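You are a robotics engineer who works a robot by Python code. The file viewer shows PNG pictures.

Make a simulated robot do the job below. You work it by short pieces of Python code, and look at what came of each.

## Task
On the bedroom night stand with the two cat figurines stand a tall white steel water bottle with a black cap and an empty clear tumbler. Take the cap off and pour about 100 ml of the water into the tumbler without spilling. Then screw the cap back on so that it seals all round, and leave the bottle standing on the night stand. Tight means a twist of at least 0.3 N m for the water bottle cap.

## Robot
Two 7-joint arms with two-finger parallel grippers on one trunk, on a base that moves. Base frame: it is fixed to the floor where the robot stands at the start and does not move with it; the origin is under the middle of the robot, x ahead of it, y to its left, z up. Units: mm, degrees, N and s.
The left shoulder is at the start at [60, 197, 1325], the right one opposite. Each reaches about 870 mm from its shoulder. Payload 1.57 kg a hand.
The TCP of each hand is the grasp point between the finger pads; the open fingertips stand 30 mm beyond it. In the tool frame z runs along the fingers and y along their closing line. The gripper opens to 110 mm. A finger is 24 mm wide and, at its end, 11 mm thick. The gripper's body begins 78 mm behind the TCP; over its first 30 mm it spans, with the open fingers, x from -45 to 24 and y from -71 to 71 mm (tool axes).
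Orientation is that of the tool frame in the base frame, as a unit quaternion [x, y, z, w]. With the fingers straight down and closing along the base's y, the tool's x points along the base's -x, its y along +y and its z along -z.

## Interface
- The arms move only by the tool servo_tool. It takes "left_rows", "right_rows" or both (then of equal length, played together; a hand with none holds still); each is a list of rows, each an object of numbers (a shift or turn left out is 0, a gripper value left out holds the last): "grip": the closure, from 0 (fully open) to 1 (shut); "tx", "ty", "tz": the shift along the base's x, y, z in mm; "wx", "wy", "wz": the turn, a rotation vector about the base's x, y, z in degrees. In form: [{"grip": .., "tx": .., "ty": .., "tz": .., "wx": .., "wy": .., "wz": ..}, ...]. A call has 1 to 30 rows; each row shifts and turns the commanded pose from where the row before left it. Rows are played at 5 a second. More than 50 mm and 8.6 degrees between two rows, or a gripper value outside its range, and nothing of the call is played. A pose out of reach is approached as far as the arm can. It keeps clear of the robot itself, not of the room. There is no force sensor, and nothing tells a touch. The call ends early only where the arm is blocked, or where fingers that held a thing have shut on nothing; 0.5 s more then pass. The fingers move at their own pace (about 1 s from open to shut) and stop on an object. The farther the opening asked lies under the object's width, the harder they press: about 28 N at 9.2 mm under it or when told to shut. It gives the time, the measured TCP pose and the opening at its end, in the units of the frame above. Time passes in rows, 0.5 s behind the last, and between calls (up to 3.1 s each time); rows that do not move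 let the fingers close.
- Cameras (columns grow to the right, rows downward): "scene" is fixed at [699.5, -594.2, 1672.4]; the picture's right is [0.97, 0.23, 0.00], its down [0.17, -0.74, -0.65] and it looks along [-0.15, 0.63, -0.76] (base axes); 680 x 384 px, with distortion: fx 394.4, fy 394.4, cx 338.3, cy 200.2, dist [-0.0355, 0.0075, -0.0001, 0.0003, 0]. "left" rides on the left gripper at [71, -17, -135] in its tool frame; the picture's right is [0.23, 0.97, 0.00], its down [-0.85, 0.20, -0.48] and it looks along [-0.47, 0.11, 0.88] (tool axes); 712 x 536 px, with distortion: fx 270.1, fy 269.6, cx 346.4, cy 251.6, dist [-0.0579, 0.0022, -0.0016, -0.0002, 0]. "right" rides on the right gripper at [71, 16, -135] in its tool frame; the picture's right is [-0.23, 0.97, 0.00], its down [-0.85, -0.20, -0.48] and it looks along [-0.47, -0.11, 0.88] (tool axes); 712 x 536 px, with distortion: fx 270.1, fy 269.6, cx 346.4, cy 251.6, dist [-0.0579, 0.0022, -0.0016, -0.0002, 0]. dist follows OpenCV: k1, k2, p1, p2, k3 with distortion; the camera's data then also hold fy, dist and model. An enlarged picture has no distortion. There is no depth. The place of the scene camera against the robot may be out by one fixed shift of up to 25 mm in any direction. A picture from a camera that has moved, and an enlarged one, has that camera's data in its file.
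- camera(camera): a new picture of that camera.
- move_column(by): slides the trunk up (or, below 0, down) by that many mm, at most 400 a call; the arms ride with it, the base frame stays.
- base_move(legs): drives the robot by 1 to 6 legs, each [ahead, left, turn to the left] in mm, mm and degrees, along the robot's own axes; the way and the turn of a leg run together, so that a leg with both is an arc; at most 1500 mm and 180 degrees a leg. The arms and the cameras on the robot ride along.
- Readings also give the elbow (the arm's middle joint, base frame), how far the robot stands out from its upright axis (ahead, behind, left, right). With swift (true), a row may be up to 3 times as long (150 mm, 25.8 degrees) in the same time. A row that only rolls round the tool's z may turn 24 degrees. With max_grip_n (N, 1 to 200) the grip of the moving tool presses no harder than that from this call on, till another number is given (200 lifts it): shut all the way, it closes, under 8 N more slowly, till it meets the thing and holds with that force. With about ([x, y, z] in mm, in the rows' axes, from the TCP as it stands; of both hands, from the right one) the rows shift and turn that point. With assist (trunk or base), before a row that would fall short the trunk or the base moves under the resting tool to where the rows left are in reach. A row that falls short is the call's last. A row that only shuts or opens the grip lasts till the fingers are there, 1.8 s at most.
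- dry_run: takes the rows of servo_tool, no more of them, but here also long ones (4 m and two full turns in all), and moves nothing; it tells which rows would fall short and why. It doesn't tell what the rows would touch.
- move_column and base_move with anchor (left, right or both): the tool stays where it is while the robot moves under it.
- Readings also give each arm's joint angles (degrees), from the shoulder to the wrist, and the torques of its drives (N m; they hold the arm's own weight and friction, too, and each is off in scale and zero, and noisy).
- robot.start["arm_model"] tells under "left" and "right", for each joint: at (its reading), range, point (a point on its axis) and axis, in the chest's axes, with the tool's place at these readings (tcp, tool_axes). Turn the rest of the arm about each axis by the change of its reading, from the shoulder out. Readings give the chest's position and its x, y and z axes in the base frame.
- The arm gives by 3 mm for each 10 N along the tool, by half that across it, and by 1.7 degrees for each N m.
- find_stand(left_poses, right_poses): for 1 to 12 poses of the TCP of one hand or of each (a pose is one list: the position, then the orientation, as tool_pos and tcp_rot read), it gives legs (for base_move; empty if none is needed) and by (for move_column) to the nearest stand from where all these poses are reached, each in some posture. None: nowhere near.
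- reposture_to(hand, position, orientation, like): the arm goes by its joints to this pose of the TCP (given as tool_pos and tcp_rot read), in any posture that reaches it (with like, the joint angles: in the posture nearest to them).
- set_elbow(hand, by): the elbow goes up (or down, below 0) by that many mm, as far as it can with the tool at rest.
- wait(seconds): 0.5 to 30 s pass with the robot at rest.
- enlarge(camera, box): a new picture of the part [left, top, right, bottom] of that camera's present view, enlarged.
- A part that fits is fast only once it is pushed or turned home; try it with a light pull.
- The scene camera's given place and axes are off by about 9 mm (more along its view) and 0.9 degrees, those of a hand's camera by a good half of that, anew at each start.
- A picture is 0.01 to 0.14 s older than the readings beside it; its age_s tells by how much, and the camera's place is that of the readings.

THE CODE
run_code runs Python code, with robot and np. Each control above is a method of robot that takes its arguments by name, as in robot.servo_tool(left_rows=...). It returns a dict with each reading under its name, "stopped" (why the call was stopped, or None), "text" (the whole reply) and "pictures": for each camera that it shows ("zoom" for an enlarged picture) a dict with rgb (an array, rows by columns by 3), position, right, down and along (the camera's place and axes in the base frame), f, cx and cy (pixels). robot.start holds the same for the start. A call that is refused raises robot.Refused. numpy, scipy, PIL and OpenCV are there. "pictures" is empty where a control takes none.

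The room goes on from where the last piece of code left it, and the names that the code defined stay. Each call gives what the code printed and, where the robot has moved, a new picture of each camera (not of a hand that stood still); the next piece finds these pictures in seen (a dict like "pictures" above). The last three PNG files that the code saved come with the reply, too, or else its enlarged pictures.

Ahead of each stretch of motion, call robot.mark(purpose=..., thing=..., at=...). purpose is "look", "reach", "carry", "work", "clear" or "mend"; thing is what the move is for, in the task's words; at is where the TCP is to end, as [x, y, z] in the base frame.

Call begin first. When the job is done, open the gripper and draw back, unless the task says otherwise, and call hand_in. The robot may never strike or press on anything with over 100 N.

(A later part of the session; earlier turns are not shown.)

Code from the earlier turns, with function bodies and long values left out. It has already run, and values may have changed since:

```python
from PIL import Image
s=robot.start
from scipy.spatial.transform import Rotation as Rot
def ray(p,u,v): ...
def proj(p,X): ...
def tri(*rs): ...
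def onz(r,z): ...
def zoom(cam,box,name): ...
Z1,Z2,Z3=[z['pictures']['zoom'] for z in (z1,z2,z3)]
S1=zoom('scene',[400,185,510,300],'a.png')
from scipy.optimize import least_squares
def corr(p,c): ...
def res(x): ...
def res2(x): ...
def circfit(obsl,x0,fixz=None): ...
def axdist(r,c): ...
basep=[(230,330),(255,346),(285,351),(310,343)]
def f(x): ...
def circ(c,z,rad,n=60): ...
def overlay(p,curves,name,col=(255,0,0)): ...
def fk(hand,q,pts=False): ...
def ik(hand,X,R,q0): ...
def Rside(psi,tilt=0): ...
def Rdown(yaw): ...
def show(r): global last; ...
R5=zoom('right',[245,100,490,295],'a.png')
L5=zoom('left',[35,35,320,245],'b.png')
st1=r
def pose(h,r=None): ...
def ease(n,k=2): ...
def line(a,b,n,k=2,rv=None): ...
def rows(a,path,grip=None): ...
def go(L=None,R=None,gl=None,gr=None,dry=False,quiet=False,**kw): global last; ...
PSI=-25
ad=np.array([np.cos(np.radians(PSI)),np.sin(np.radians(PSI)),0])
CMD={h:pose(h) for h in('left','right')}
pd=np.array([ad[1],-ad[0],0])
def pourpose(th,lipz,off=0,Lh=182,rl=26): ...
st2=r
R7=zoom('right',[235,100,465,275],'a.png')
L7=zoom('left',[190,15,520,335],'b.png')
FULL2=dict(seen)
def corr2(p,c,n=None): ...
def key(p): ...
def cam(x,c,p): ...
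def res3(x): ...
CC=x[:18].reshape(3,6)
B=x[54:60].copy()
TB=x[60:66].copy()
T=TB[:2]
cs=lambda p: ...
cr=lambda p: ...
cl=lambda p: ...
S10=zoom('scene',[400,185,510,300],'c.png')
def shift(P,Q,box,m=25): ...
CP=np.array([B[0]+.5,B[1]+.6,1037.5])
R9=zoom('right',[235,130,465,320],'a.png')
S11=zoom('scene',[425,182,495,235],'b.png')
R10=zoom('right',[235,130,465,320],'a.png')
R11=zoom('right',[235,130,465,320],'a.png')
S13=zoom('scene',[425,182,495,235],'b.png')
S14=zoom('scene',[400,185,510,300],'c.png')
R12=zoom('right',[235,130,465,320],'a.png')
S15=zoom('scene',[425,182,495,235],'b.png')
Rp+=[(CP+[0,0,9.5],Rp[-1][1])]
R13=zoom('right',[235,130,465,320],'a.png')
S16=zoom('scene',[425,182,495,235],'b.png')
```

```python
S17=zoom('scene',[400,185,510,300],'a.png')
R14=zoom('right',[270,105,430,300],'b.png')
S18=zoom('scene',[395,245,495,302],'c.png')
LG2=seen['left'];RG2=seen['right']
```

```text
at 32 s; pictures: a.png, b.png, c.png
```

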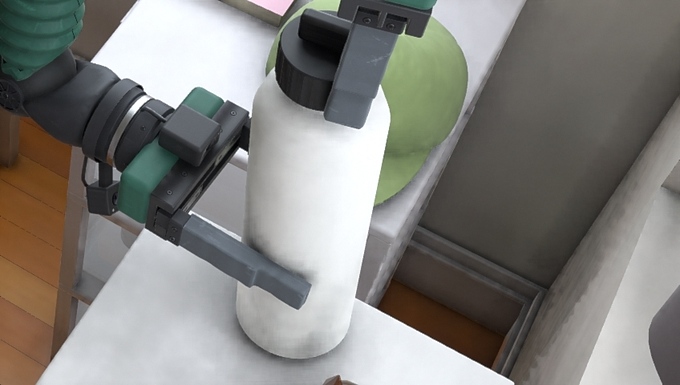

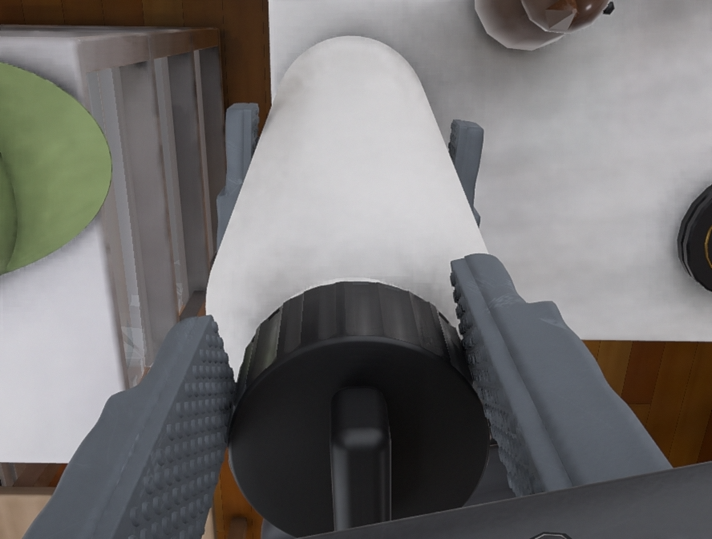

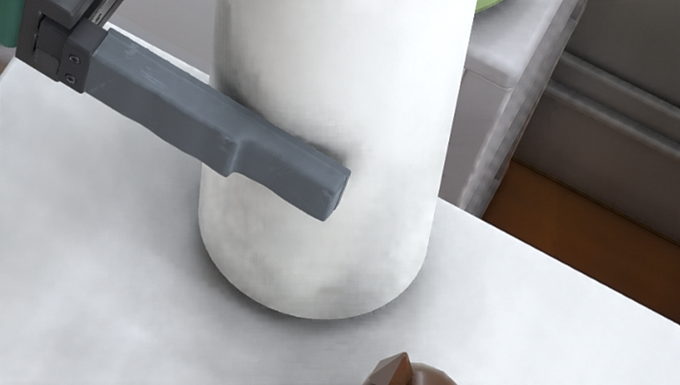

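```python
def linedist(r,p,a):
    o,d=r;n=np.cross(d,a);n/=np.linalg.norm(n);return abs((p-o)@n)
def onplane(r,p,a):
    o,d=r;return o+d*((p-o)@a)/(d@a)
def circ3(p,a,rad,n=60):
    u=np.cross(a,[0.3,1,0.1]);u/=np.linalg.norm(u);v=np.cross(a,u);t=np.linspace(0,2*np.pi,n)[:,None];return p+rad*(np.cos(t)*u+np.sin(t)*v)
unit=lambda v:np.array(v,float)/np.linalg.norm(v)
sil=[(cs(S17),[(251,115),(247,190),(238,300),(388,135),(372,215),(353,305)]),(cr(R14),[(272,107),(240,195),(213,270),(428,103),(455,172),(483,245)]),(cl(LG2),[(318,25),(303,110),(290,195),(538,50),(505,135),(470,220)])]
ct=[(cs(S16),[(175,112),(183,85),(200,66),(187,148),(220,179),(260,195),(290,199)]),(cr(R14),[(229,450),(245,395),(290,352),(355,336),(420,351),(468,394),(489,445),(470,510),(255,512)])]
cb=[(cs(S16),[(166,190),(180,222),(210,247),(245,261),(268,264)]),(cr(R14),[(350,280),(305,291),(400,289),(435,310),(270,315)])]
bb=[(cs(S18),[(230,285),(280,313),(330,320),(380,309),(410,287)])]
def fb(x):
    p=np.array([x[0],x[1],845]);a=unit([x[2],x[3],1])
    r=[linedist(ray(P,*q),p,a)-B[2] for P,pts in sil for q in pts]
    r+=[np.linalg.norm(onplane(ray(P,*q),p+a*x[4],a)-p-a*x[4])-41 for P,pts in bb for q in pts]
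    return r
rb=least_squares(fb,[828,-34,-.1,.03,-115]);print(rb.x*[1,1,57.3,57.3,1],rb.fun)
def fc(x):
    p=x[:3];a=unit([x[3],x[4],1])
    r=[np.linalg.norm(onplane(ray(P,*q),p,a)-p)-B[5]+.5 for P,pts in ct for q in pts]
    r+=[np.linalg.norm(onplane(ray(P,*q),p-a*28.9,a)-p+a*28.9)-B[5] for P,pts in cb for q in pts]
    return r
rc=least_squares(fc,[810,-28,1040,-.1,.03]);print(rc.x*[1,1,1,57.3,57.3],rc.fun)
p=np.array([*rb.x[:2],845]);a=unit([*rb.x[2:4],1]);h=(rc.x[:3]-p)@a;print('cap along',h,'off',rc.x[:3]-p-h*a,'base',p+a*rb.x[4],'len',h-rb.x[4])
print('orig base z for r=41',least_squares(lambda z:[np.linalg.norm(onz(ray(cs(S1),*q),z[0])[:2]-B[:2])-41 for q in basep],[727]).x)
```

```text
[ 831.61  -36.03   -6.64    2.5  -114.19] [ 0.79 -0.5  -0.31  0.45  0.23 -0.78 -0.47 -0.1   0.01 -0.1   0.03 -0.04
  0.01 -0.01 -0.56  0.17 -0.01 -0.27  1.34 -0.52 -1.02  0.06  1.31]
[ 808.63  -28.61 1040.31   -3.76    0.94] [ 0.26  0.03 -0.07  0.17  0.31  0.2   0.1   0.14 -0.    0.61  0.44 -0.33
 -1.21  0.    2.08  0.66 -0.49  0.2   0.31  0.27 -0.12  0.73  0.65  0.1
 -0.34  0.48]
cap along 196.79443488295928 off [-0.35 -1.11  0.01] base [844.73 -40.97 731.68] len 310.98232886163504
orig base z for r=41 [727.44]
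at 32 s; pictures: none, as the robot has not moved
```

```python
G2=np.array([843.5,-40.8,841.])
robot.mark(purpose='mend',thing='water bottle',at=list(map(float,G2)))
Lp=[CMD['left']]*3+line(CMD['left'],(G2,Rside(PSI)),6,k=1)
Rp=[CMD['right']]*3+line(CMD['right'],(np.array([845,-41,1043.]),CMD['right'][1]),6,k=1)
r=go(Lp,Rp,gr=.25)
S19=zoom('scene',[400,185,510,300],'a.png')
R15=zoom('right',[270,105,430,300],'b.png')
S20=zoom('scene',[425,182,495,235],'c.png')
```

```text
t 34.1 stopped None
left [844.5, -42.8, 840.7] [0.155, 0.69, -0.152, 0.691] w 86.0 
  q [-11.5, 99.0, 11.6, 76.0, -15.1, -82.5, -10.0] 
  tau [0.32, -17.87, 2.74, -3.45, -0.37, -1.77, 0.15] elbow [569.8, 129.2, 1144.0]
right [844.1, -40.4, 1041.6] [0.998, -0.069, -0.002, 0.0] w 82.7 
  q [-1.1, 62.2, 35.0, 51.7, -31.9, 73.8, -143.1] 
  tau [-0.53, -17.61, 3.05, -5.2, -0.08, 0.0, 0.08] elbow [562.7, -172.5, 1344.0]
chest [220.3, -0.9, 1224.8] [214.8, -0.2, -0.1]
left err [ 1.  -2.  -0.3] [ 0.22 -0.13 -0.07]
right err [-0.9  0.6 -1.4] [0.02 0.23 0.09]
at 34 s; pictures: scene, right, left, a.png, b.png, c.png
```

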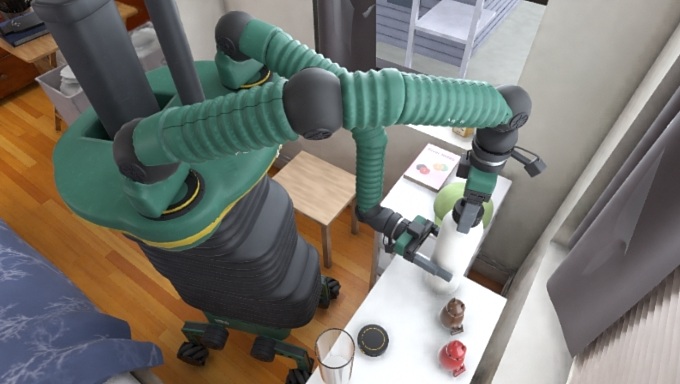

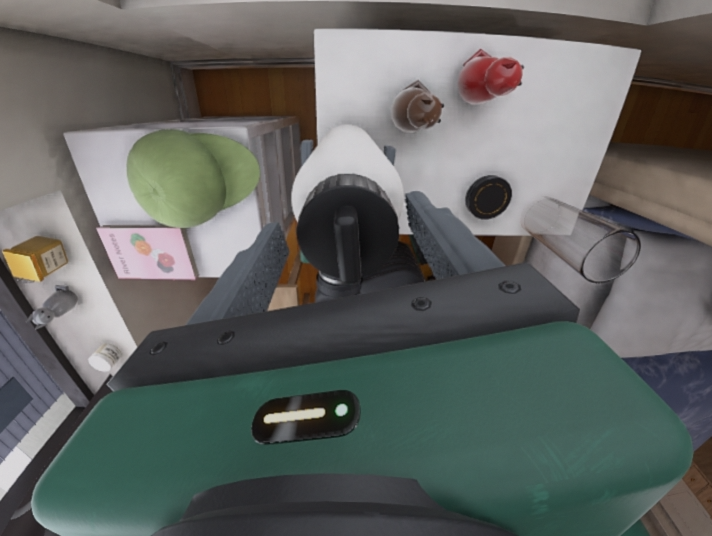

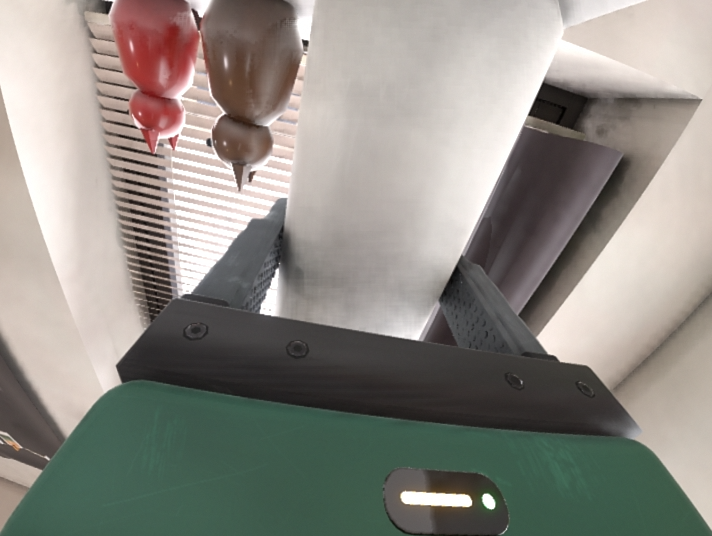

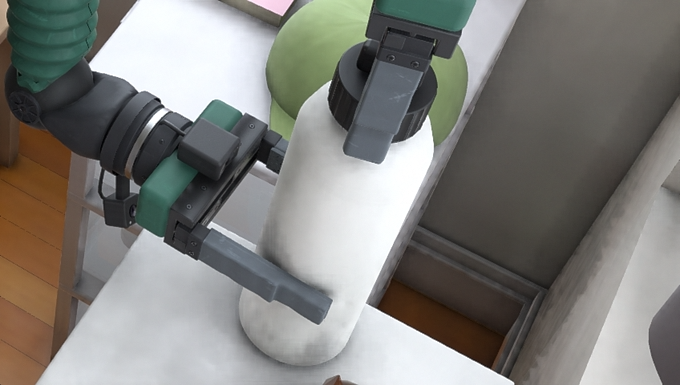

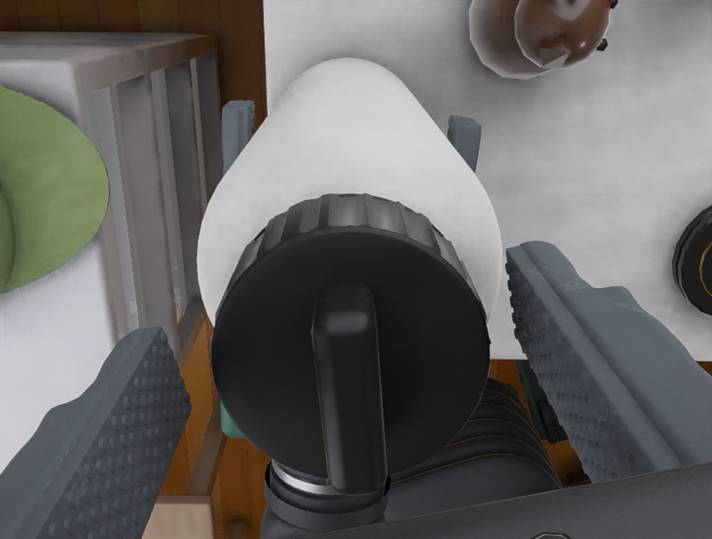

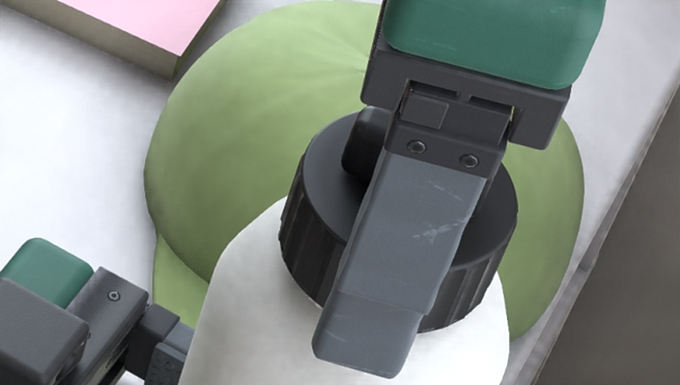

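```python
LG3=seen['left']
sil=[(cs(S19),[(288,150),(266,222),(241,298),(425,175),(392,250),(360,320)]),(cr(R15),[(275,107),(240,160),(425,107),(460,158)]),(cl(LG3),[(311,25),(299,110),(288,195),(552,52),(515,135),(476,220)])]
ct=[(cs(S20),[(302,170),(312,138),(345,116),(312,207),(345,240),(518,212),(505,170),(505,242),(460,264)]),(cr(R15),[(212,355),(230,292),(280,245),(350,227),(420,245),(470,290),(490,355),(470,420),(420,462),(240,425),(290,466)])]
cb=[(cs(S20),[(280,245),(295,280),(320,305),(425,332),(460,320),(485,293)]),(cr(R15),[(350,193),(300,203),(400,204),(435,228),(270,224)])]
bb=[(cs(S19),[(250,343),(275,361),(303,367),(328,360),(345,345)])]
rb=least_squares(fb,[843,-41,0,0,-115]);print(rb.x*[1,1,57.3,57.3,1],rb.fun)
rc=least_squares(fc,[845,-41,1040,0,0]);print(rc.x*[1,1,1,57.3,57.3],rc.fun)
p=np.array([*rb.x[:2],845]);a=unit([*rb.x[2:4],1]);h=(rc.x[:3]-p)@a;print('cap along',h,'off',rc.x[:3]-p-h*a,'base',p+a*rb.x[4],'len',h-rb.x[4])
print(R15['position'],pose('right')[0]+pose('right')[1].apply([71,16,-135]))
```

```text
[ 846.77  -42.61   -0.      0.41 -118.5 ] [ 0.55  0.01  0.66 -0.83  0.2   0.55  1.65  0.44  1.07  0.55 -0.11 -0.03
 -0.   -0.   -0.11  0.07  1.81 -0.2  -0.81 -1.03  1.11]
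[ 846.88  -41.03 1033.44    0.28    2.01] [ 0.94  1.66  1.44  0.64 -0.29 -0.48 -0.5  -0.75 -1.62  0.08  0.47  1.08
  1.61  1.56  1.34  0.89  0.24 -0.75 -1.03 -0.81  0.54  0.11 -0.18 -1.26
 -1.43 -1.35  1.21  1.3   0.82  0.29  0.76]
cap along 188.44736299384547 off [ 0.12  0.24 -0.  ] base [846.78 -43.45 726.51] len 306.94365090516703
[ 915.6  -65.3 1176.4] [ 912.76  -66.06 1176.32]
at 34 s; pictures: none, as the robot has not moved
```

```python
def mount(h,sts):
    As=[];
    for P,st in sts:
        R=pose(h,st)[1];As.append(R.inv()*Rot.from_matrix(np.stack([P['right'],P['down'],P['along']],1)))
    return Rot.concatenate(As).mean().as_matrix()
MA={'right':mount('right',[(Z2,s),(R5,st1),(R7,st2),(R15,last)]),'left':mount('left',[(Z3,s),(L5,st1),(L7,st2),(LG3,last)])}
MP={'right':np.array([71,16,-135.]),'left':np.array([71,-17,-135.])}
def toolcam(P,h,ps=None):
    q=dict(P);A=MA[h];p=MP[h]
    if ps is not None:A=ps[1].as_matrix()@A;p=ps[0]+ps[1].apply(p)
    q['position']=p;q['right'],q['down'],q['along']=A.T
    return corr2(q,CC[1 if h=='right' else 2])
def capintool(P,top,bot):
    Q=toolcam(P,'right')
    def f(x):
        p=x[:3];a=unit([x[3],x[4],-1])
        return [np.linalg.norm(onplane(ray(Q,*q),p,a)-p)-B[5]+.2 for q in top]+[np.linalg.norm(onplane(ray(Q,*q),p-a*28.9,a)-p+a*28.9)-B[5] for q in bot]
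    r=least_squares(f,[0,0,5,0,0]);return r.x*[1,1,1,57.3,57.3],np.abs(r.fun).max()
print('R9 ',capintool(R9,[(202,315),(345,181),(488,310),(350,440),(240,225),(450,222),(450,400)],[(345,144),(290,157),(400,156)]))
print('R12',capintool(R12,[(206,315),(350,183),(493,312),(355,439),(245,225),(455,225),(455,400)],[(348,146),(295,158),(400,156)]))
print('R15',capintool(R15,ct[1][1],cb[1][1]))
ct=ct[:1];cb=cb[:1]
rc=least_squares(lambda x:fc([x[0],x[1],x[2],0,0])+[(x[1]+42.3)],[845,-41,1040]);print(rc.x,rc.fun)
```

```text
R9  (array([-1.61,  0.59,  4.57, -0.02,  0.08]), np.float64(0.27454374956566524))
R12 (array([-2.25,  1.29,  5.16,  0.02, -0.6 ]), np.float64(0.23269251608790426))
R15 (array([ 0.85,  2.25,  8.58, -0.19, -0.43]), np.float64(0.4598915943122385))
[ 845.46  -42.23 1036.12] [-0.03  0.22 -0.56 -0.04 -0.72  0.28 -0.77  0.33 -0.86 -0.07  0.1   0.19
  0.18  0.15 -0.15  0.07]
at 34 s; pictures: none, as the robot has not moved
```

```python
Rr=CMD['right'][1]
CP2=CMD['right'][0]+Rr.apply([.9,2.6,3]);print(CP2)
robot.mark(purpose='work',thing='water bottle cap',at=list(map(float,CP2+[0,0,60])))
r=go(R=[(CP2,Rr),(CP2,Rr),(CP2+[0,0,3],Rr),(CP2+[0,0,7],Rr)],gr=[.3,1,1,1])
R16=zoom('right',[270,105,430,300],'b.png')
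S21=zoom('scene',[425,182,495,235],'c.png')
print(shift(S20,S21,(275,130,330,290)))
```

```text
[ 845.53  -43.7  1040.  ]
t 35.3 stopped None
left [844.5, -42.8, 840.7] [0.154, 0.69, -0.152, 0.691] w 86.0 
  q [-11.5, 99.0, 11.6, 76.0, -15.1, -82.5, -10.0] 
  tau [0.3, -17.77, 2.24, -3.28, -0.41, -1.67, 0.16] elbow [571.0, 129.9, 1142.1]
right [843.6, -43.0, 1045.7] [0.998, -0.069, 0.001, -0.001] w 58.6 
  q [-0.5, 61.4, 35.1, 52.6, -31.7, 73.5, -143.2] 
  tau [-0.53, -18.0, 3.34, -5.69, 0.0, 0.17, -0.02] elbow [561.3, -174.0, 1346.2]
chest [220.2, -1.0, 1224.7] [214.8, -0.3, -0.1]
left err [ 1.  -2.  -0.3] [ 0.14 -0.11  0.01]
right err [-1.93  0.7  -1.3 ] [ 0.11 -0.12  0.09]
(1, -13, 0.955)
at 35 s; pictures: scene, right, left, b.png, c.png
```

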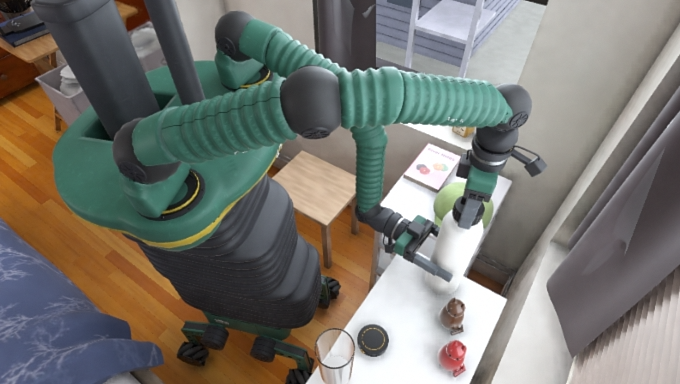

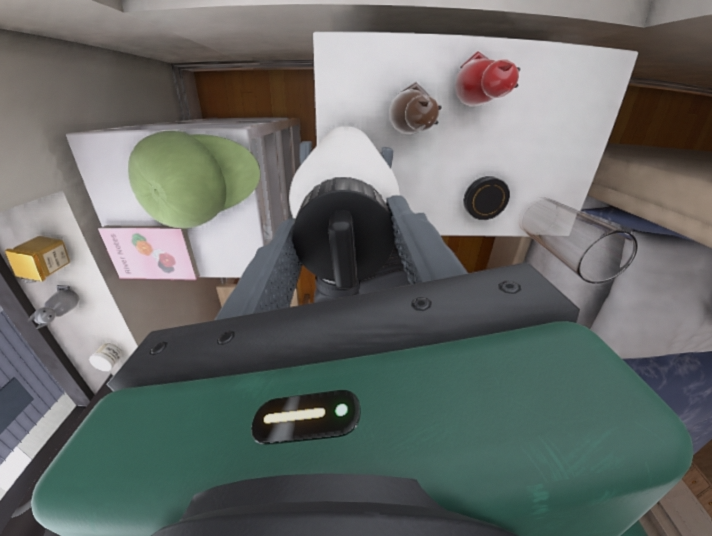

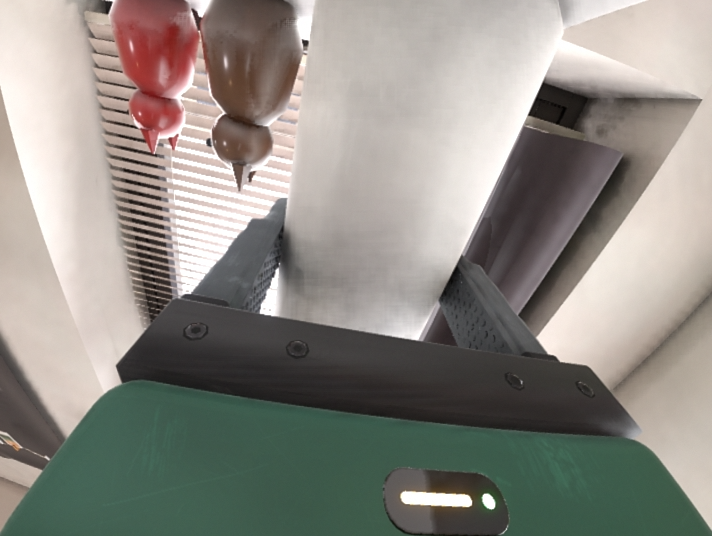

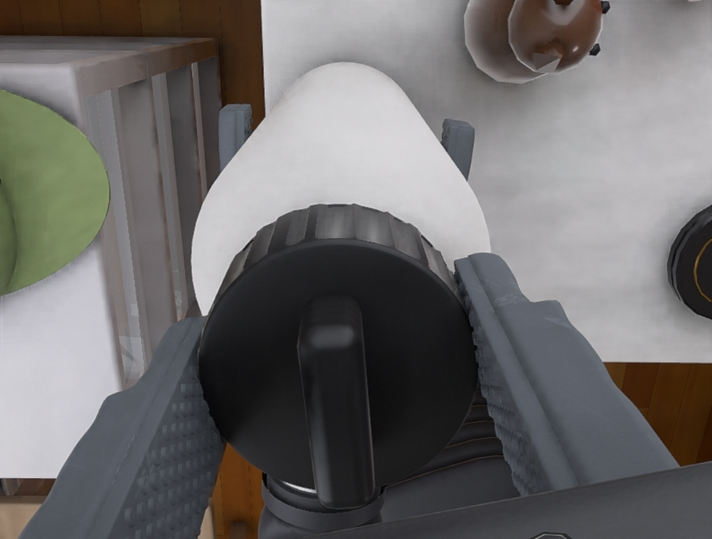

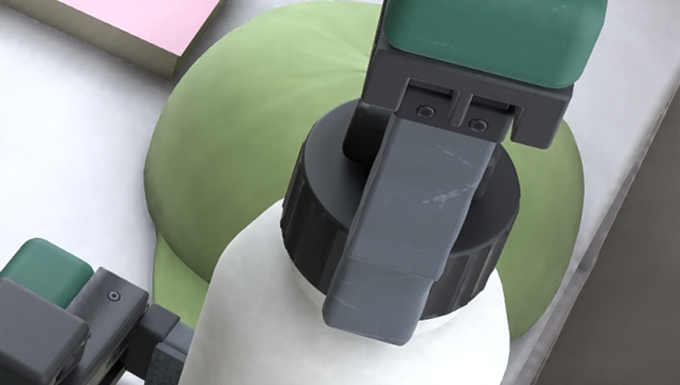

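```python
print('R16',capintool(R16,[(199,368),(340,238),(479,360),(340,492),(240,277),(438,277),(440,452),(240,452)],[(338,204),(290,213),(390,215)]))
W=np.array([768,-45,1098.])
robot.mark(purpose='carry',thing='water bottle cap',at=list(map(float,W)))
pts=[CP2+[0,0,15],CP2+[0,0,28],CP2+[-2,0,43],CP2+[-16,0,54],CP2+[-42,-1,58],CP2+[-66,-1,58],W]
r=go(R=[(p,Rr) for p in pts])
R17=zoom('right',[270,30,430,160],'a.png')
S22=zoom('scene',[425,182,495,235],'b.png')
```

```text
R16 (array([-0.18, -0.56,  6.02,  0.03,  0.42]), np.float64(0.3096104951775224))
t 37.1 stopped None
left [844.8, -42.9, 840.7] [0.156, 0.689, -0.153, 0.691] w 86.0 
  q [-11.4, 98.9, 11.6, 75.9, -15.2, -82.5, -10.0] 
  tau [0.03, -18.04, 2.77, -3.23, -0.37, -1.65, 0.16] elbow [571.0, 129.9, 1142.1]
right [765.6, -43.4, 1097.7] [0.998, -0.069, 0.002, -0.001] w 58.6 
  q [7.9, 43.8, 41.2, 79.3, -29.6, 67.6, -135.6] 
  tau [0.42, -14.25, 3.85, -5.78, 0.03, 0.11, 0.01] elbow [511.5, -204.1, 1432.9]
chest [221.1, 0.3, 1222.8] [214.9, -0.3, -0.1]
left err [ 1.3 -2.1 -0.3] [ 0.2  -0.21 -0.24]
right err [-2.4  1.6 -0.3] [ 0.1  -0.24  0.09]
at 37 s; pictures: scene, right, left, a.png, b.png
```

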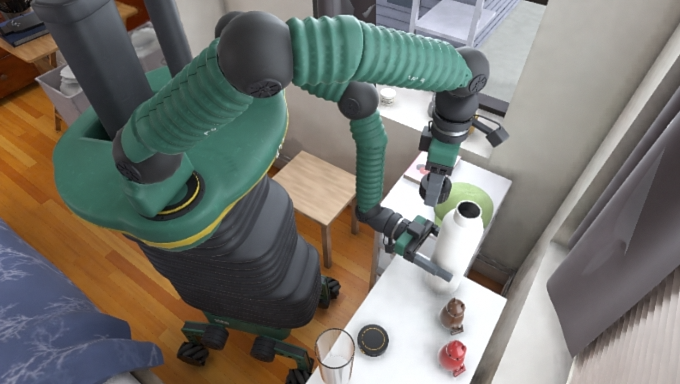

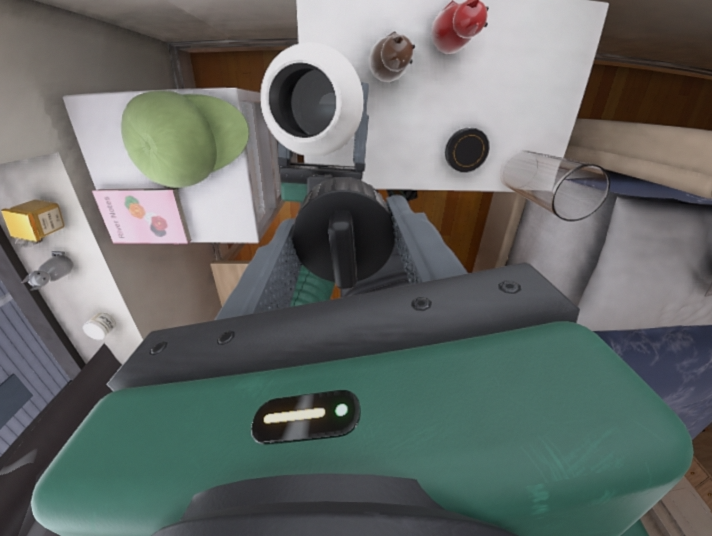

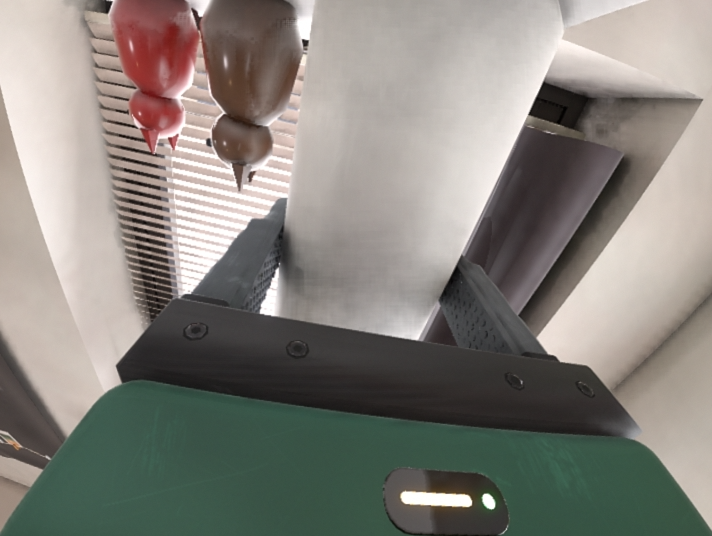

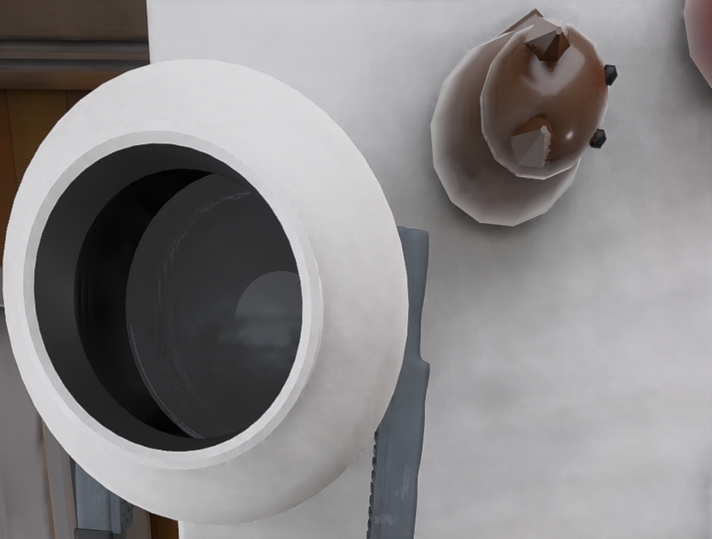

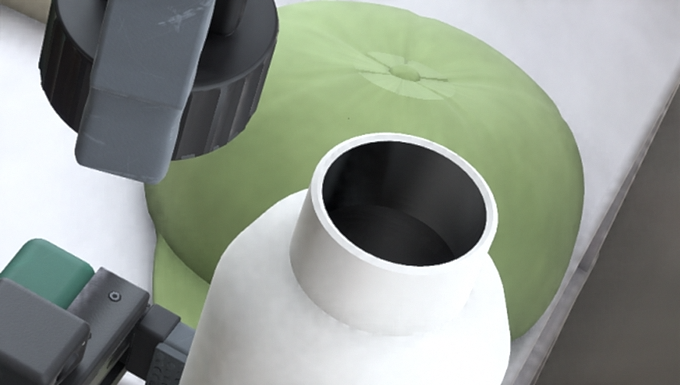

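```python
R18=zoom('right',[255,50,355,145],'a.png')
Image.fromarray(np.clip((R18['rgb']/255.)**.55*330,0,255).astype(np.uint8)).save('a.png')
Q=toolcam(R17,'right',(CMD['right'][0]+[-1,.5,0],CMD['right'][1]))
print(R17['position'],CMD['right'][0]+Rr.apply([71,16,-135]))
innerR=[(35,280),(160,143),(302,305),(175,452),(70,183),(255,190),(75,402),(265,408)]
outerR=[(23,280),(160,130),(322,305),(175,470)]
innerS=[(322,193),(390,141),(487,215),(420,266),(345,152),(460,166),(350,241),(470,250)]
outerS=[(310,190),(390,132),(498,217)]
m1,e=circfit([(Q,innerR),(cs(S22),innerS)],[846,-42,1030,24]);print('inner',m1,e)
print('outer',circfit([(Q,outerR),(cs(S22),outerS)],[846,-42,1030,27]))
mR,e=circfit([(Q,innerR)],[846,-42,1030,24],m1[2]);print(mR,e)
mS,e=circfit([(cs(S22),innerS)],[846,-42,1030,24],m1[2]);print(mS,e)
def zforr(P,pts,rad,c):
    return [least_squares(lambda z:np.linalg.norm(onz(ray(P,*q),z[0])[:2]-c[:2])-rad,[700]).x[0].round(1) for q in pts]
print('neck bottom',zforr(Q,[(75,300),(110,200),(115,398)],mR[3],mR))
wl=[(126,300),(140,238),(175,195),(210,175),(140,365),(172,412),(205,437)]
for rad in(38,40,41,42,43):print(rad,zforr(Q,wl,rad,mR),zforr(Q,[(235,313),(250,283),(280,271)],rad,mR))
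print('shoulder',zforr(Q,[(408,300)],43.8,mR),circfit([(Q,[(408,300),(190,59),(3,280),(220,524)])],[846,-42,975,43],975))
```

```text
[ 834.7  -70.  1232.3] [ 836.08  -70.73 1233.  ]
inner [ 845.48  -43.96 1030.92   22.79] 0.48567297673677245
outer (array([ 844.67,  -44.71, 1032.34,   25.47]), np.float64(0.808646881687757))
[ 845.59  -44.   1030.92   22.72] 0.3284704977750579
[ 845.37  -43.93 1030.92   22.85] 0.1392419534937197
neck bottom [np.float64(999.7), np.float64(1000.9), np.float64(1000.1)]
38 [np.float64(861.0), np.float64(862.9), np.float64(862.0), np.float64(864.4), np.float64(857.1), np.float64(855.2), np.float64(857.5)] [np.float64(488.0), np.float64(459.4), np.float64(361.4)]
40 [np.float64(850.0), np.float64(851.4), np.float64(849.0), np.float64(849.3), np.float64(845.4), np.float64(841.7), np.float64(841.6)] [np.float64(466.0), np.float64(435.0), np.float64(328.8)]
41 [np.float64(844.5), np.float64(845.7), np.float64(842.5), np.float64(841.9), np.float64(839.5), np.float64(835.0), np.float64(833.7)] [np.float64(455.0), np.float64(422.8), np.float64(312.6)]
42 [np.float64(839.0), np.float64(839.9), np.float64(836.1), np.float64(834.5), np.float64(833.7), np.float64(828.4), np.float64(825.9)] [np.float64(444.0), np.float64(410.7), np.float64(296.5)]
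43 [np.float64(833.5), np.float64(834.2), np.float64(829.6), np.float64(827.2), np.float64(827.9), np.float64(821.7), np.float64(818.2)] [np.float64(433.0), np.float64(398.5), np.float64(280.5)]
shoulder [np.float64(978.7)] (array([845.42, -44.15, 975.  ,  43.81]), np.float64(6.916570388426635e-05))
at 37 s; pictures: a.png
```

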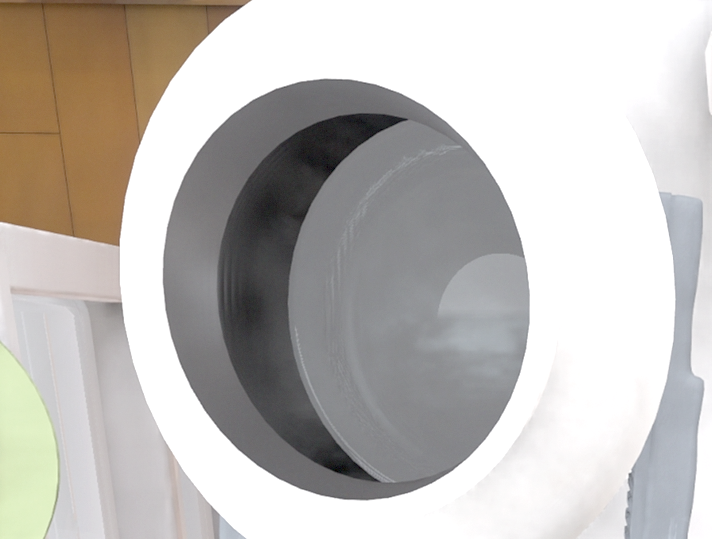

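```python
from scipy.interpolate import PchipInterpolator as Pc
def capa(th,ri=41,rn=22.8):
    h=np.arange(4,304,.5);rad=np.interp(h,[0,248,273,304],[ri,ri,rn,rn])
    y=np.clip(-rn+(304-h)/np.tan(np.radians(th)),-rad,rad)
    return ((rad**2*np.arccos(-y/rad)+y*np.sqrt(rad**2-y**2))*.5).sum()/1000
for th in(76,78,80,82,83,84,85,86,87,88):print(th,round(capa(th)),round(capa(th,38)),round(capa(th,41,41)))
MOUTH=np.array([845.4,-44,1031.]);mt=Rside(PSI).inv().apply(MOUTH-G2);print(mt)
lipt=mt+[0,-25.5,0]
def pourpose(th,lipz,off=-7):
    R=Rside(PSI,th);return np.array([T[0],T[1],lipz])+off*pd-R.apply(lipt),R
PP=pourpose(83,912)[0];print(PP)
n=30;k=np.arange(1,n+1)
lp=Pc([0,4,8,12,21,30],[G2,G2,G2+[0,0,32]-6*ad,G2+[0,0,62]-55*ad+10*pd,PP,PP])(k)
la=Pc([0,10,14,24,30,31],[0,0,10,58,72,72])(k)
Lp=[(p,Rside(PSI,a)) for p,a in zip(lp,la)]
PARK=(np.array([535,-515,935.]),Rot.from_euler('x',25,degrees=True)*Rr)
u=np.r_[ease(18,3),np.ones(12)]
Rp=[(np.r_[W[:2]+(PARK[0]-W)[:2]*v,W[2]+(PARK[0][2]-W[2])*v**2.5],Rot.from_euler('x',25*v,degrees=True)*Rr) for v in u]
print('gap',[int(np.linalg.norm((l[0]+l[1].apply(mt)-q[0])[:2])) for l,q in zip(Lp,Rp)])
print(max(np.linalg.norm([o['tx'],o['ty'],o['tz']]) for o in rows(CMD['right'],Rp)))
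Q=toolcam(seen['right'],'right',PARK);print(Q['position'],proj(Q,[[*T,739],[*T,770],[*T,888],[*T,930]]))
go(Lp,Rp,dry=True)
```

```text
76 1025 891 720
78 938 818 597
80 827 720 472
82 705 608 350
83 643 550 291
84 579 492 235
85 516 434 181
86 454 376 132
87 393 320 87
88 333 265 48
[-190.     -2.1     3.07]
[ 706.96 -149.97  916.24]
gap [81, 92, 111, 140, 171, 204, 236, 269, 301, 331, 358, 380, 395, 403, 406, 396, 375, 346, 312, 285, 267, 256, 247, 241, 236, 231, 227, 224, 222, 222]
41.27552144837449
[ 599.4  -596.2  1047.91] [[262.66 121.07]
 [247.2  126.38]
 [164.42 155.99]
 [121.24 172.3 ]]
right hand would fall short: row 16, 17, 18 (row 16: joint 7 at its end (1 is at the shoulder); short by 25.0 mm and 1.0 degrees; another posture of the arm reaches the last pose; with assist the robot looks for a place from which the rows are in reach)
at 37 s; pictures: scene
```

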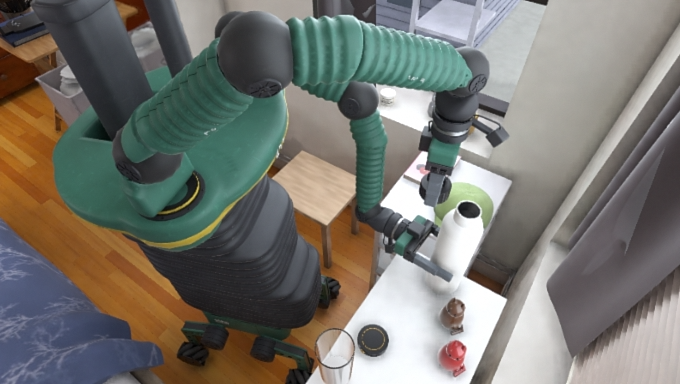

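```python
for yaw,tilt,p in[(130,30,[535,-515,955.]),(120,40,[535,-490,965.]),(135,35,[530,-490,955.])]:
    PARK=(np.array(p),Rot.from_euler('x',tilt,degrees=True)*Rdown(yaw))
    rv=(PARK[1]*Rr.inv()).as_rotvec()
    Rp=[(np.r_[W[:2]+(PARK[0]-W)[:2]*v,W[2]+(PARK[0][2]-W[2])*v**2.5],Rot.from_rotvec(rv*v)*Rr) for v in u]
    Q=toolcam(FULL2['right'],'right',PARK);print(Q['position'],proj(Q,[[*T,739],[*T,770],[*T,888],[*T,930]]))
    go(Lp,Rp,dry=True)
```

```text
[ 565.54 -637.29 1042.18] [[276.58 163.06]
 [268.5  176.44]
 [230.33 240.7 ]
 [213.17 270.21]]
every row is in reach
[ 554.26 -628.91 1026.82] [[288.82 124.28]
 [282.46 140.57]
 [254.08 214.91]
 [242.16 246.98]]
every row is in reach
[ 565.86 -617.05 1032.85] [[284.8  127.47]
 [274.91 141.12]
 [228.3  206.69]
 [207.44 236.74]]
every row is in reach
at 37 s; pictures: scene
```

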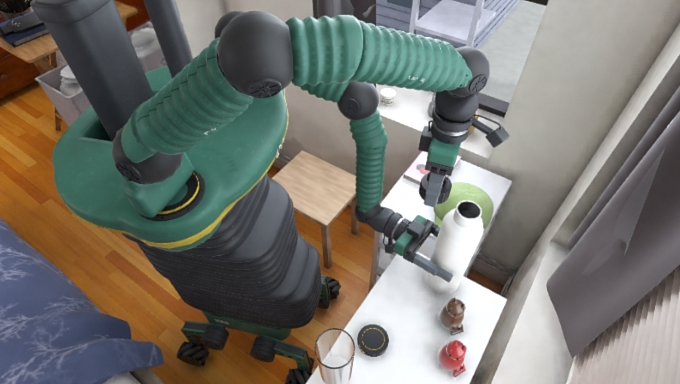

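```python
Pa=toolcam(FULL2['right'],'right',pose('right',st1));Pb=toolcam(FULL2['right'],'right',(np.array([607.1,-223.7,1078.9]),pose('right',st1)[1]))
print('headboard corner',tri(ray(Pa,112,244),ray(Pb,40,285)),'picture corner',tri(ray(Pa,112,289),ray(Pb,77,319)))
PARK=(np.array([530,-480,965.]),Rot.from_euler('x',42,degrees=True)*Rdown(135))
rv=(PARK[1]*Rr.inv()).as_rotvec()
Rp=[(np.r_[W[:2]+(PARK[0]-W)[:2]*v,W[2]+(PARK[0][2]-W[2])*v**2.5],Rot.from_rotvec(rv*v)*Rr) for v in u]
Q=toolcam(FULL2['right'],'right',PARK);print(Q['position'],proj(Q,[[*T,739],[*T,770],[*T,888],[*T,930]]))
go(Lp,Rp,dry=True)
```

```text
headboard corner (array([ 617.37, -546.83, 1008.78]), [np.float64(2.2114652468202487), np.float64(2.2114652468202634)]) picture corner (array([ 763.66, -809.25,  838.26]), [np.float64(0.5723146593955163), np.float64(0.5723146593954972)])
[ 565.86 -615.59 1026.79] [[300.6   94.95]
 [290.16 109.84]
 [242.62 179.14]
 [222.2  209.68]]
every row is in reach
at 37 s; pictures: scene
```

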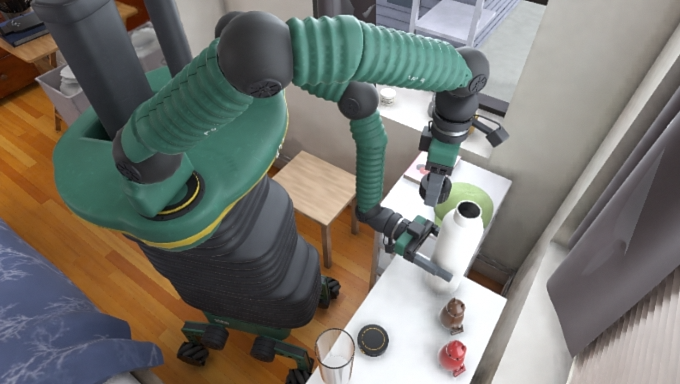

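```python
PARK=(np.array([485,-490,1080.]),Rot.from_euler('x',27,degrees=True)*Rdown(135))
rv=(PARK[1]*Rr.inv()).as_rotvec()
Rp=[(W+(PARK[0]-W)*v,Rot.from_rotvec(rv*v)*Rr) for v in u]
Q=toolcam(FULL2['right'],'right',PARK);print(Q['position'],proj(Q,[[*T,739],[*T,770],[*T,888],[*T,930]]))
go(Lp,Rp,dry=True)
```

```text
[ 520.86 -604.98 1174.77] [[279.15  97.65]
 [271.47 105.46]
 [234.93 143.2 ]
 [218.26 160.74]]
every row is in reach
at 37 s; pictures: scene
```

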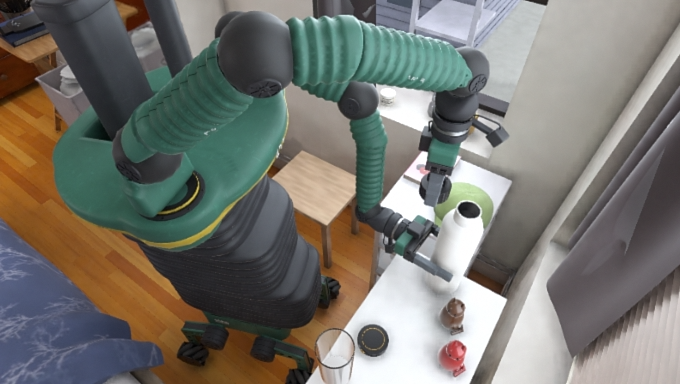

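```python
robot.mark(purpose='carry',thing='water bottle',at=list(map(float,PP)))
Lp=[CMD['left']]*13+line(CMD['left'],(G2+[0,0,22]-4*ad,Rside(PSI)),5,k=1)
r=go(Lp,Rp[:18])
S23=zoom('scene',[400,185,510,300],'a.png')
TBOX=[185,65,325,185]
E0=zoom('right',TBOX,'b.png')
LG4=seen['left']
```

```text
t 41.8 stopped None
left [841.9, -41.2, 865.6] [0.153, 0.691, -0.154, 0.69] w 86.0 
  q [-10.5, 94.2, 11.7, 82.7, -15.2, -84.2, -10.3] 
  tau [0.11, -21.32, 3.26, -5.5, -0.74, -3.81, 0.01] elbow [576.1, 130.4, 1168.2]
right [484.9, -491.1, 1077.6] [0.898, -0.373, -0.091, -0.216] w 58.6 
  q [107.9, 52.8, 67.0, 99.1, -28.3, 79.3, -167.1] 
  tau [-0.26, -12.1, 5.99, -3.64, 0.51, 0.43, 0.04] elbow [228.6, -452.1, 1403.8]
chest [220.2, -2.2, 1225.0] [214.8, -0.3, -0.1]
left err [ 2.03 -2.09  2.6 ] [-0.06  0.1  -0.07]
right err [-0.1 -1.1 -2.4] [ 0.1   0.18 -0.07]
at 42 s; pictures: scene, right, left, a.png, b.png
```

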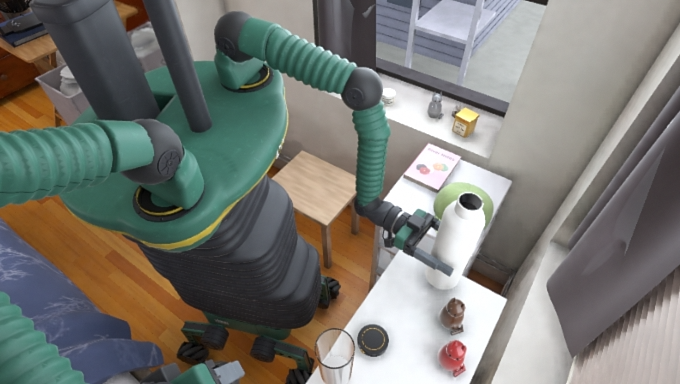

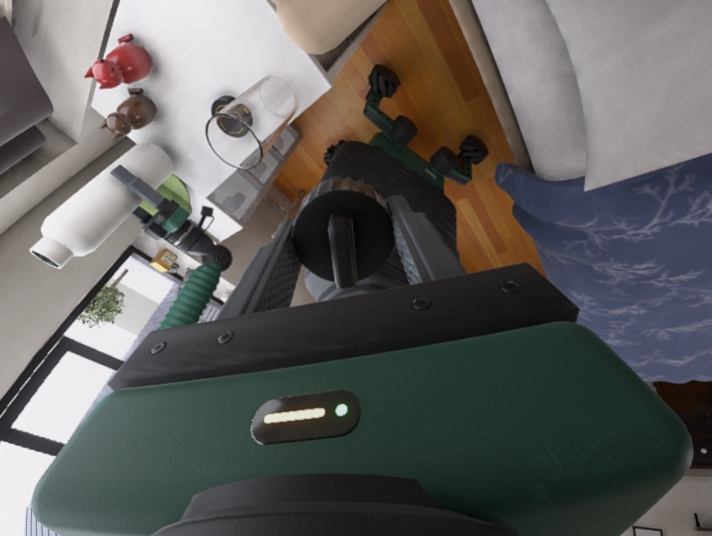

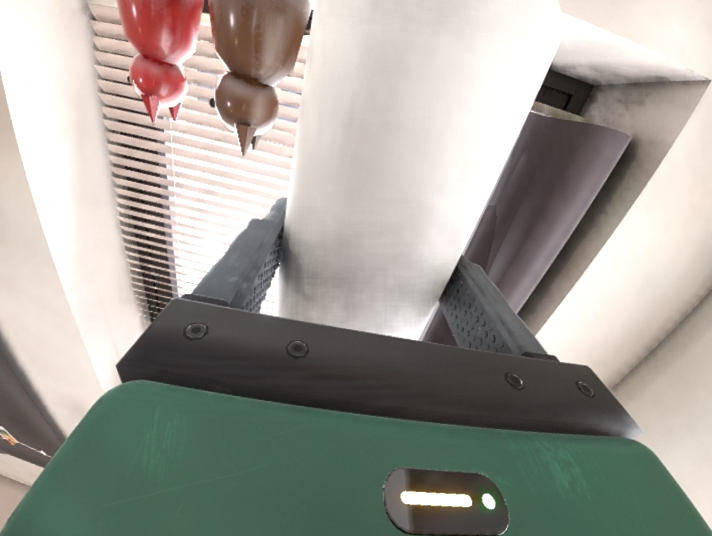

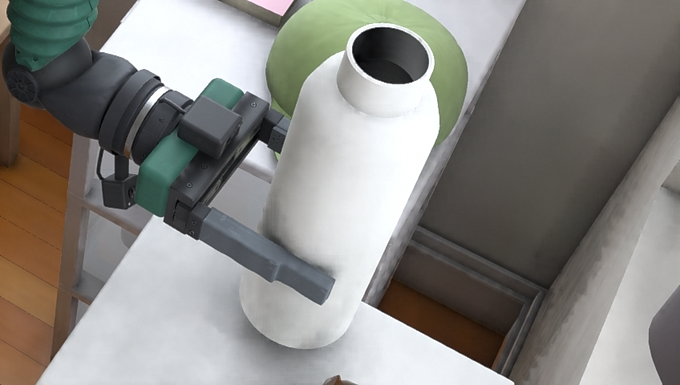

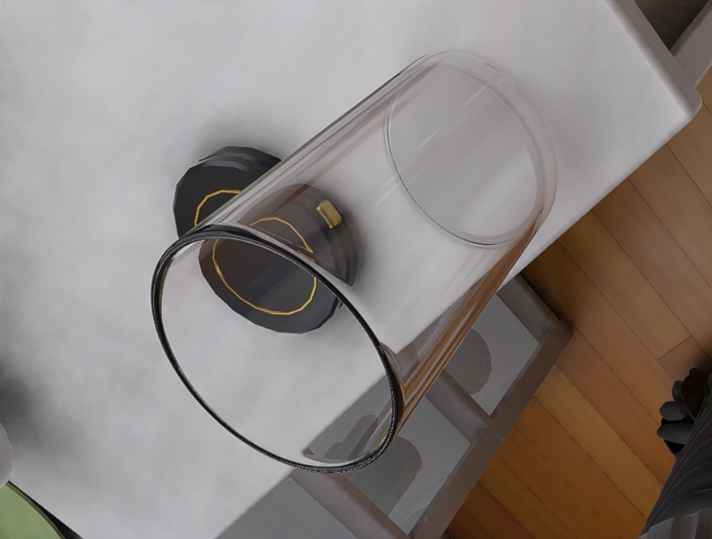

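```python
n=24;k=np.arange(1,n+1);c0=CMD['left'][0]
lp=Pc([-1,0,5,16,24],[c0,c0,G2+[0,0,60]-48*ad+10*pd,PP,PP])(k)
la=Pc([0,3,7,17,24,25],[0,0,10,55,70,70])(k)
Lp=[(p,Rside(PSI,a)) for p,a in zip(lp,la)]
r=go(Lp)
E1=zoom('right',[150,65,325,215],'a.png')
S24=zoom('scene',[280,290,420,384],'b.png')
def bottle_curves(ps):
    p,R=ps;a=R.apply([-1,0,0]);m=p+R.apply(mt)
    return [circ3(m,a,25.5),circ3(m-56*a,a,43.8)]
tc=[circ(T,TB[2],TB[3]),circ(T,TB[4],TB[5])]
overlay(toolcam(E1,'right',pose('right')),bottle_curves(CMD['left'])+tc,'a.png');overlay(cs(S24),bottle_curves(CMD['left'])+tc,'b.png')
```

```text
t 46.8 stopped None
left [707.7, -152.1, 917.4] [0.52, 0.479, 0.271, 0.654] w 86.0 
  q [-25.6, 88.0, 22.2, 101.8, 1.5, -100.4, -91.8] 
  tau [0.47, -19.86, 4.32, -3.05, -1.31, -3.5, -0.1] elbow [551.9, 49.4, 1207.4]
right [484.9, -491.3, 1077.4] [0.898, -0.373, -0.091, -0.216] w 58.6 
  q [107.7, 53.0, 66.7, 99.4, -28.6, 78.8, -166.9] 
  tau [0.03, -12.2, 6.1, -3.67, 0.54, 0.5, 0.03] elbow [230.0, -448.5, 1404.3]
chest [221.0, -3.4, 1228.2] [214.9, -0.3, -0.1]
left err [ 0.74 -2.13  1.16] [-0.16 -0.01  0.16]
right err [-0.1 -1.3 -2.6] [ 0.1   0.18 -0.07]
at 47 s; pictures: scene, left, a.png, b.png
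```

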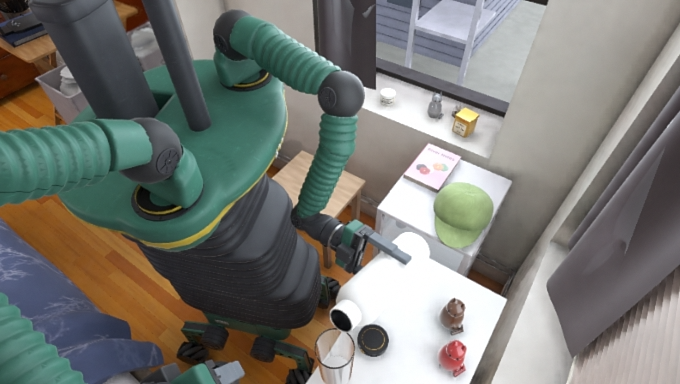

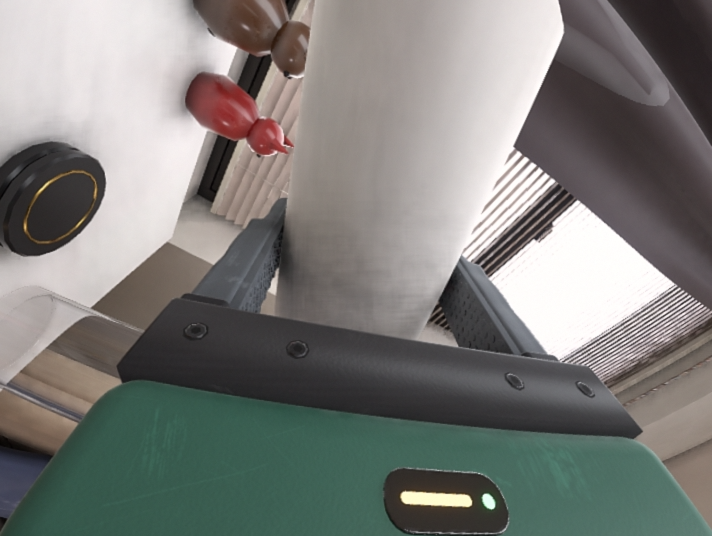

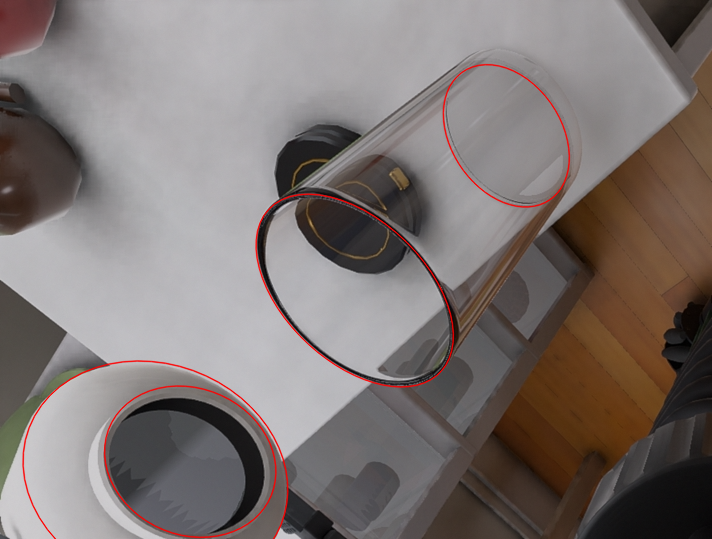

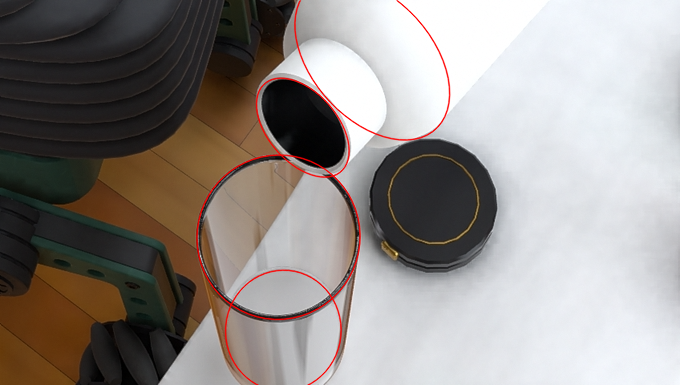

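```python
M1=zoom('right',[135,135,255,225],'a.png')
Image.fromarray(np.clip((M1['rgb']/255.)**.7*280,0,255).astype(np.uint8)).save('a.png')
S25=zoom('scene',[300,285,400,350],'b.png')
Image.fromarray(np.clip((S25['rgb']/255.)**.5*280,0,255).astype(np.uint8)).save('b.png')
L9=zoom('left',[0,260,180,440],'c.png')
```

```text
at 47 s; pictures: a.png, b.png, c.png
```

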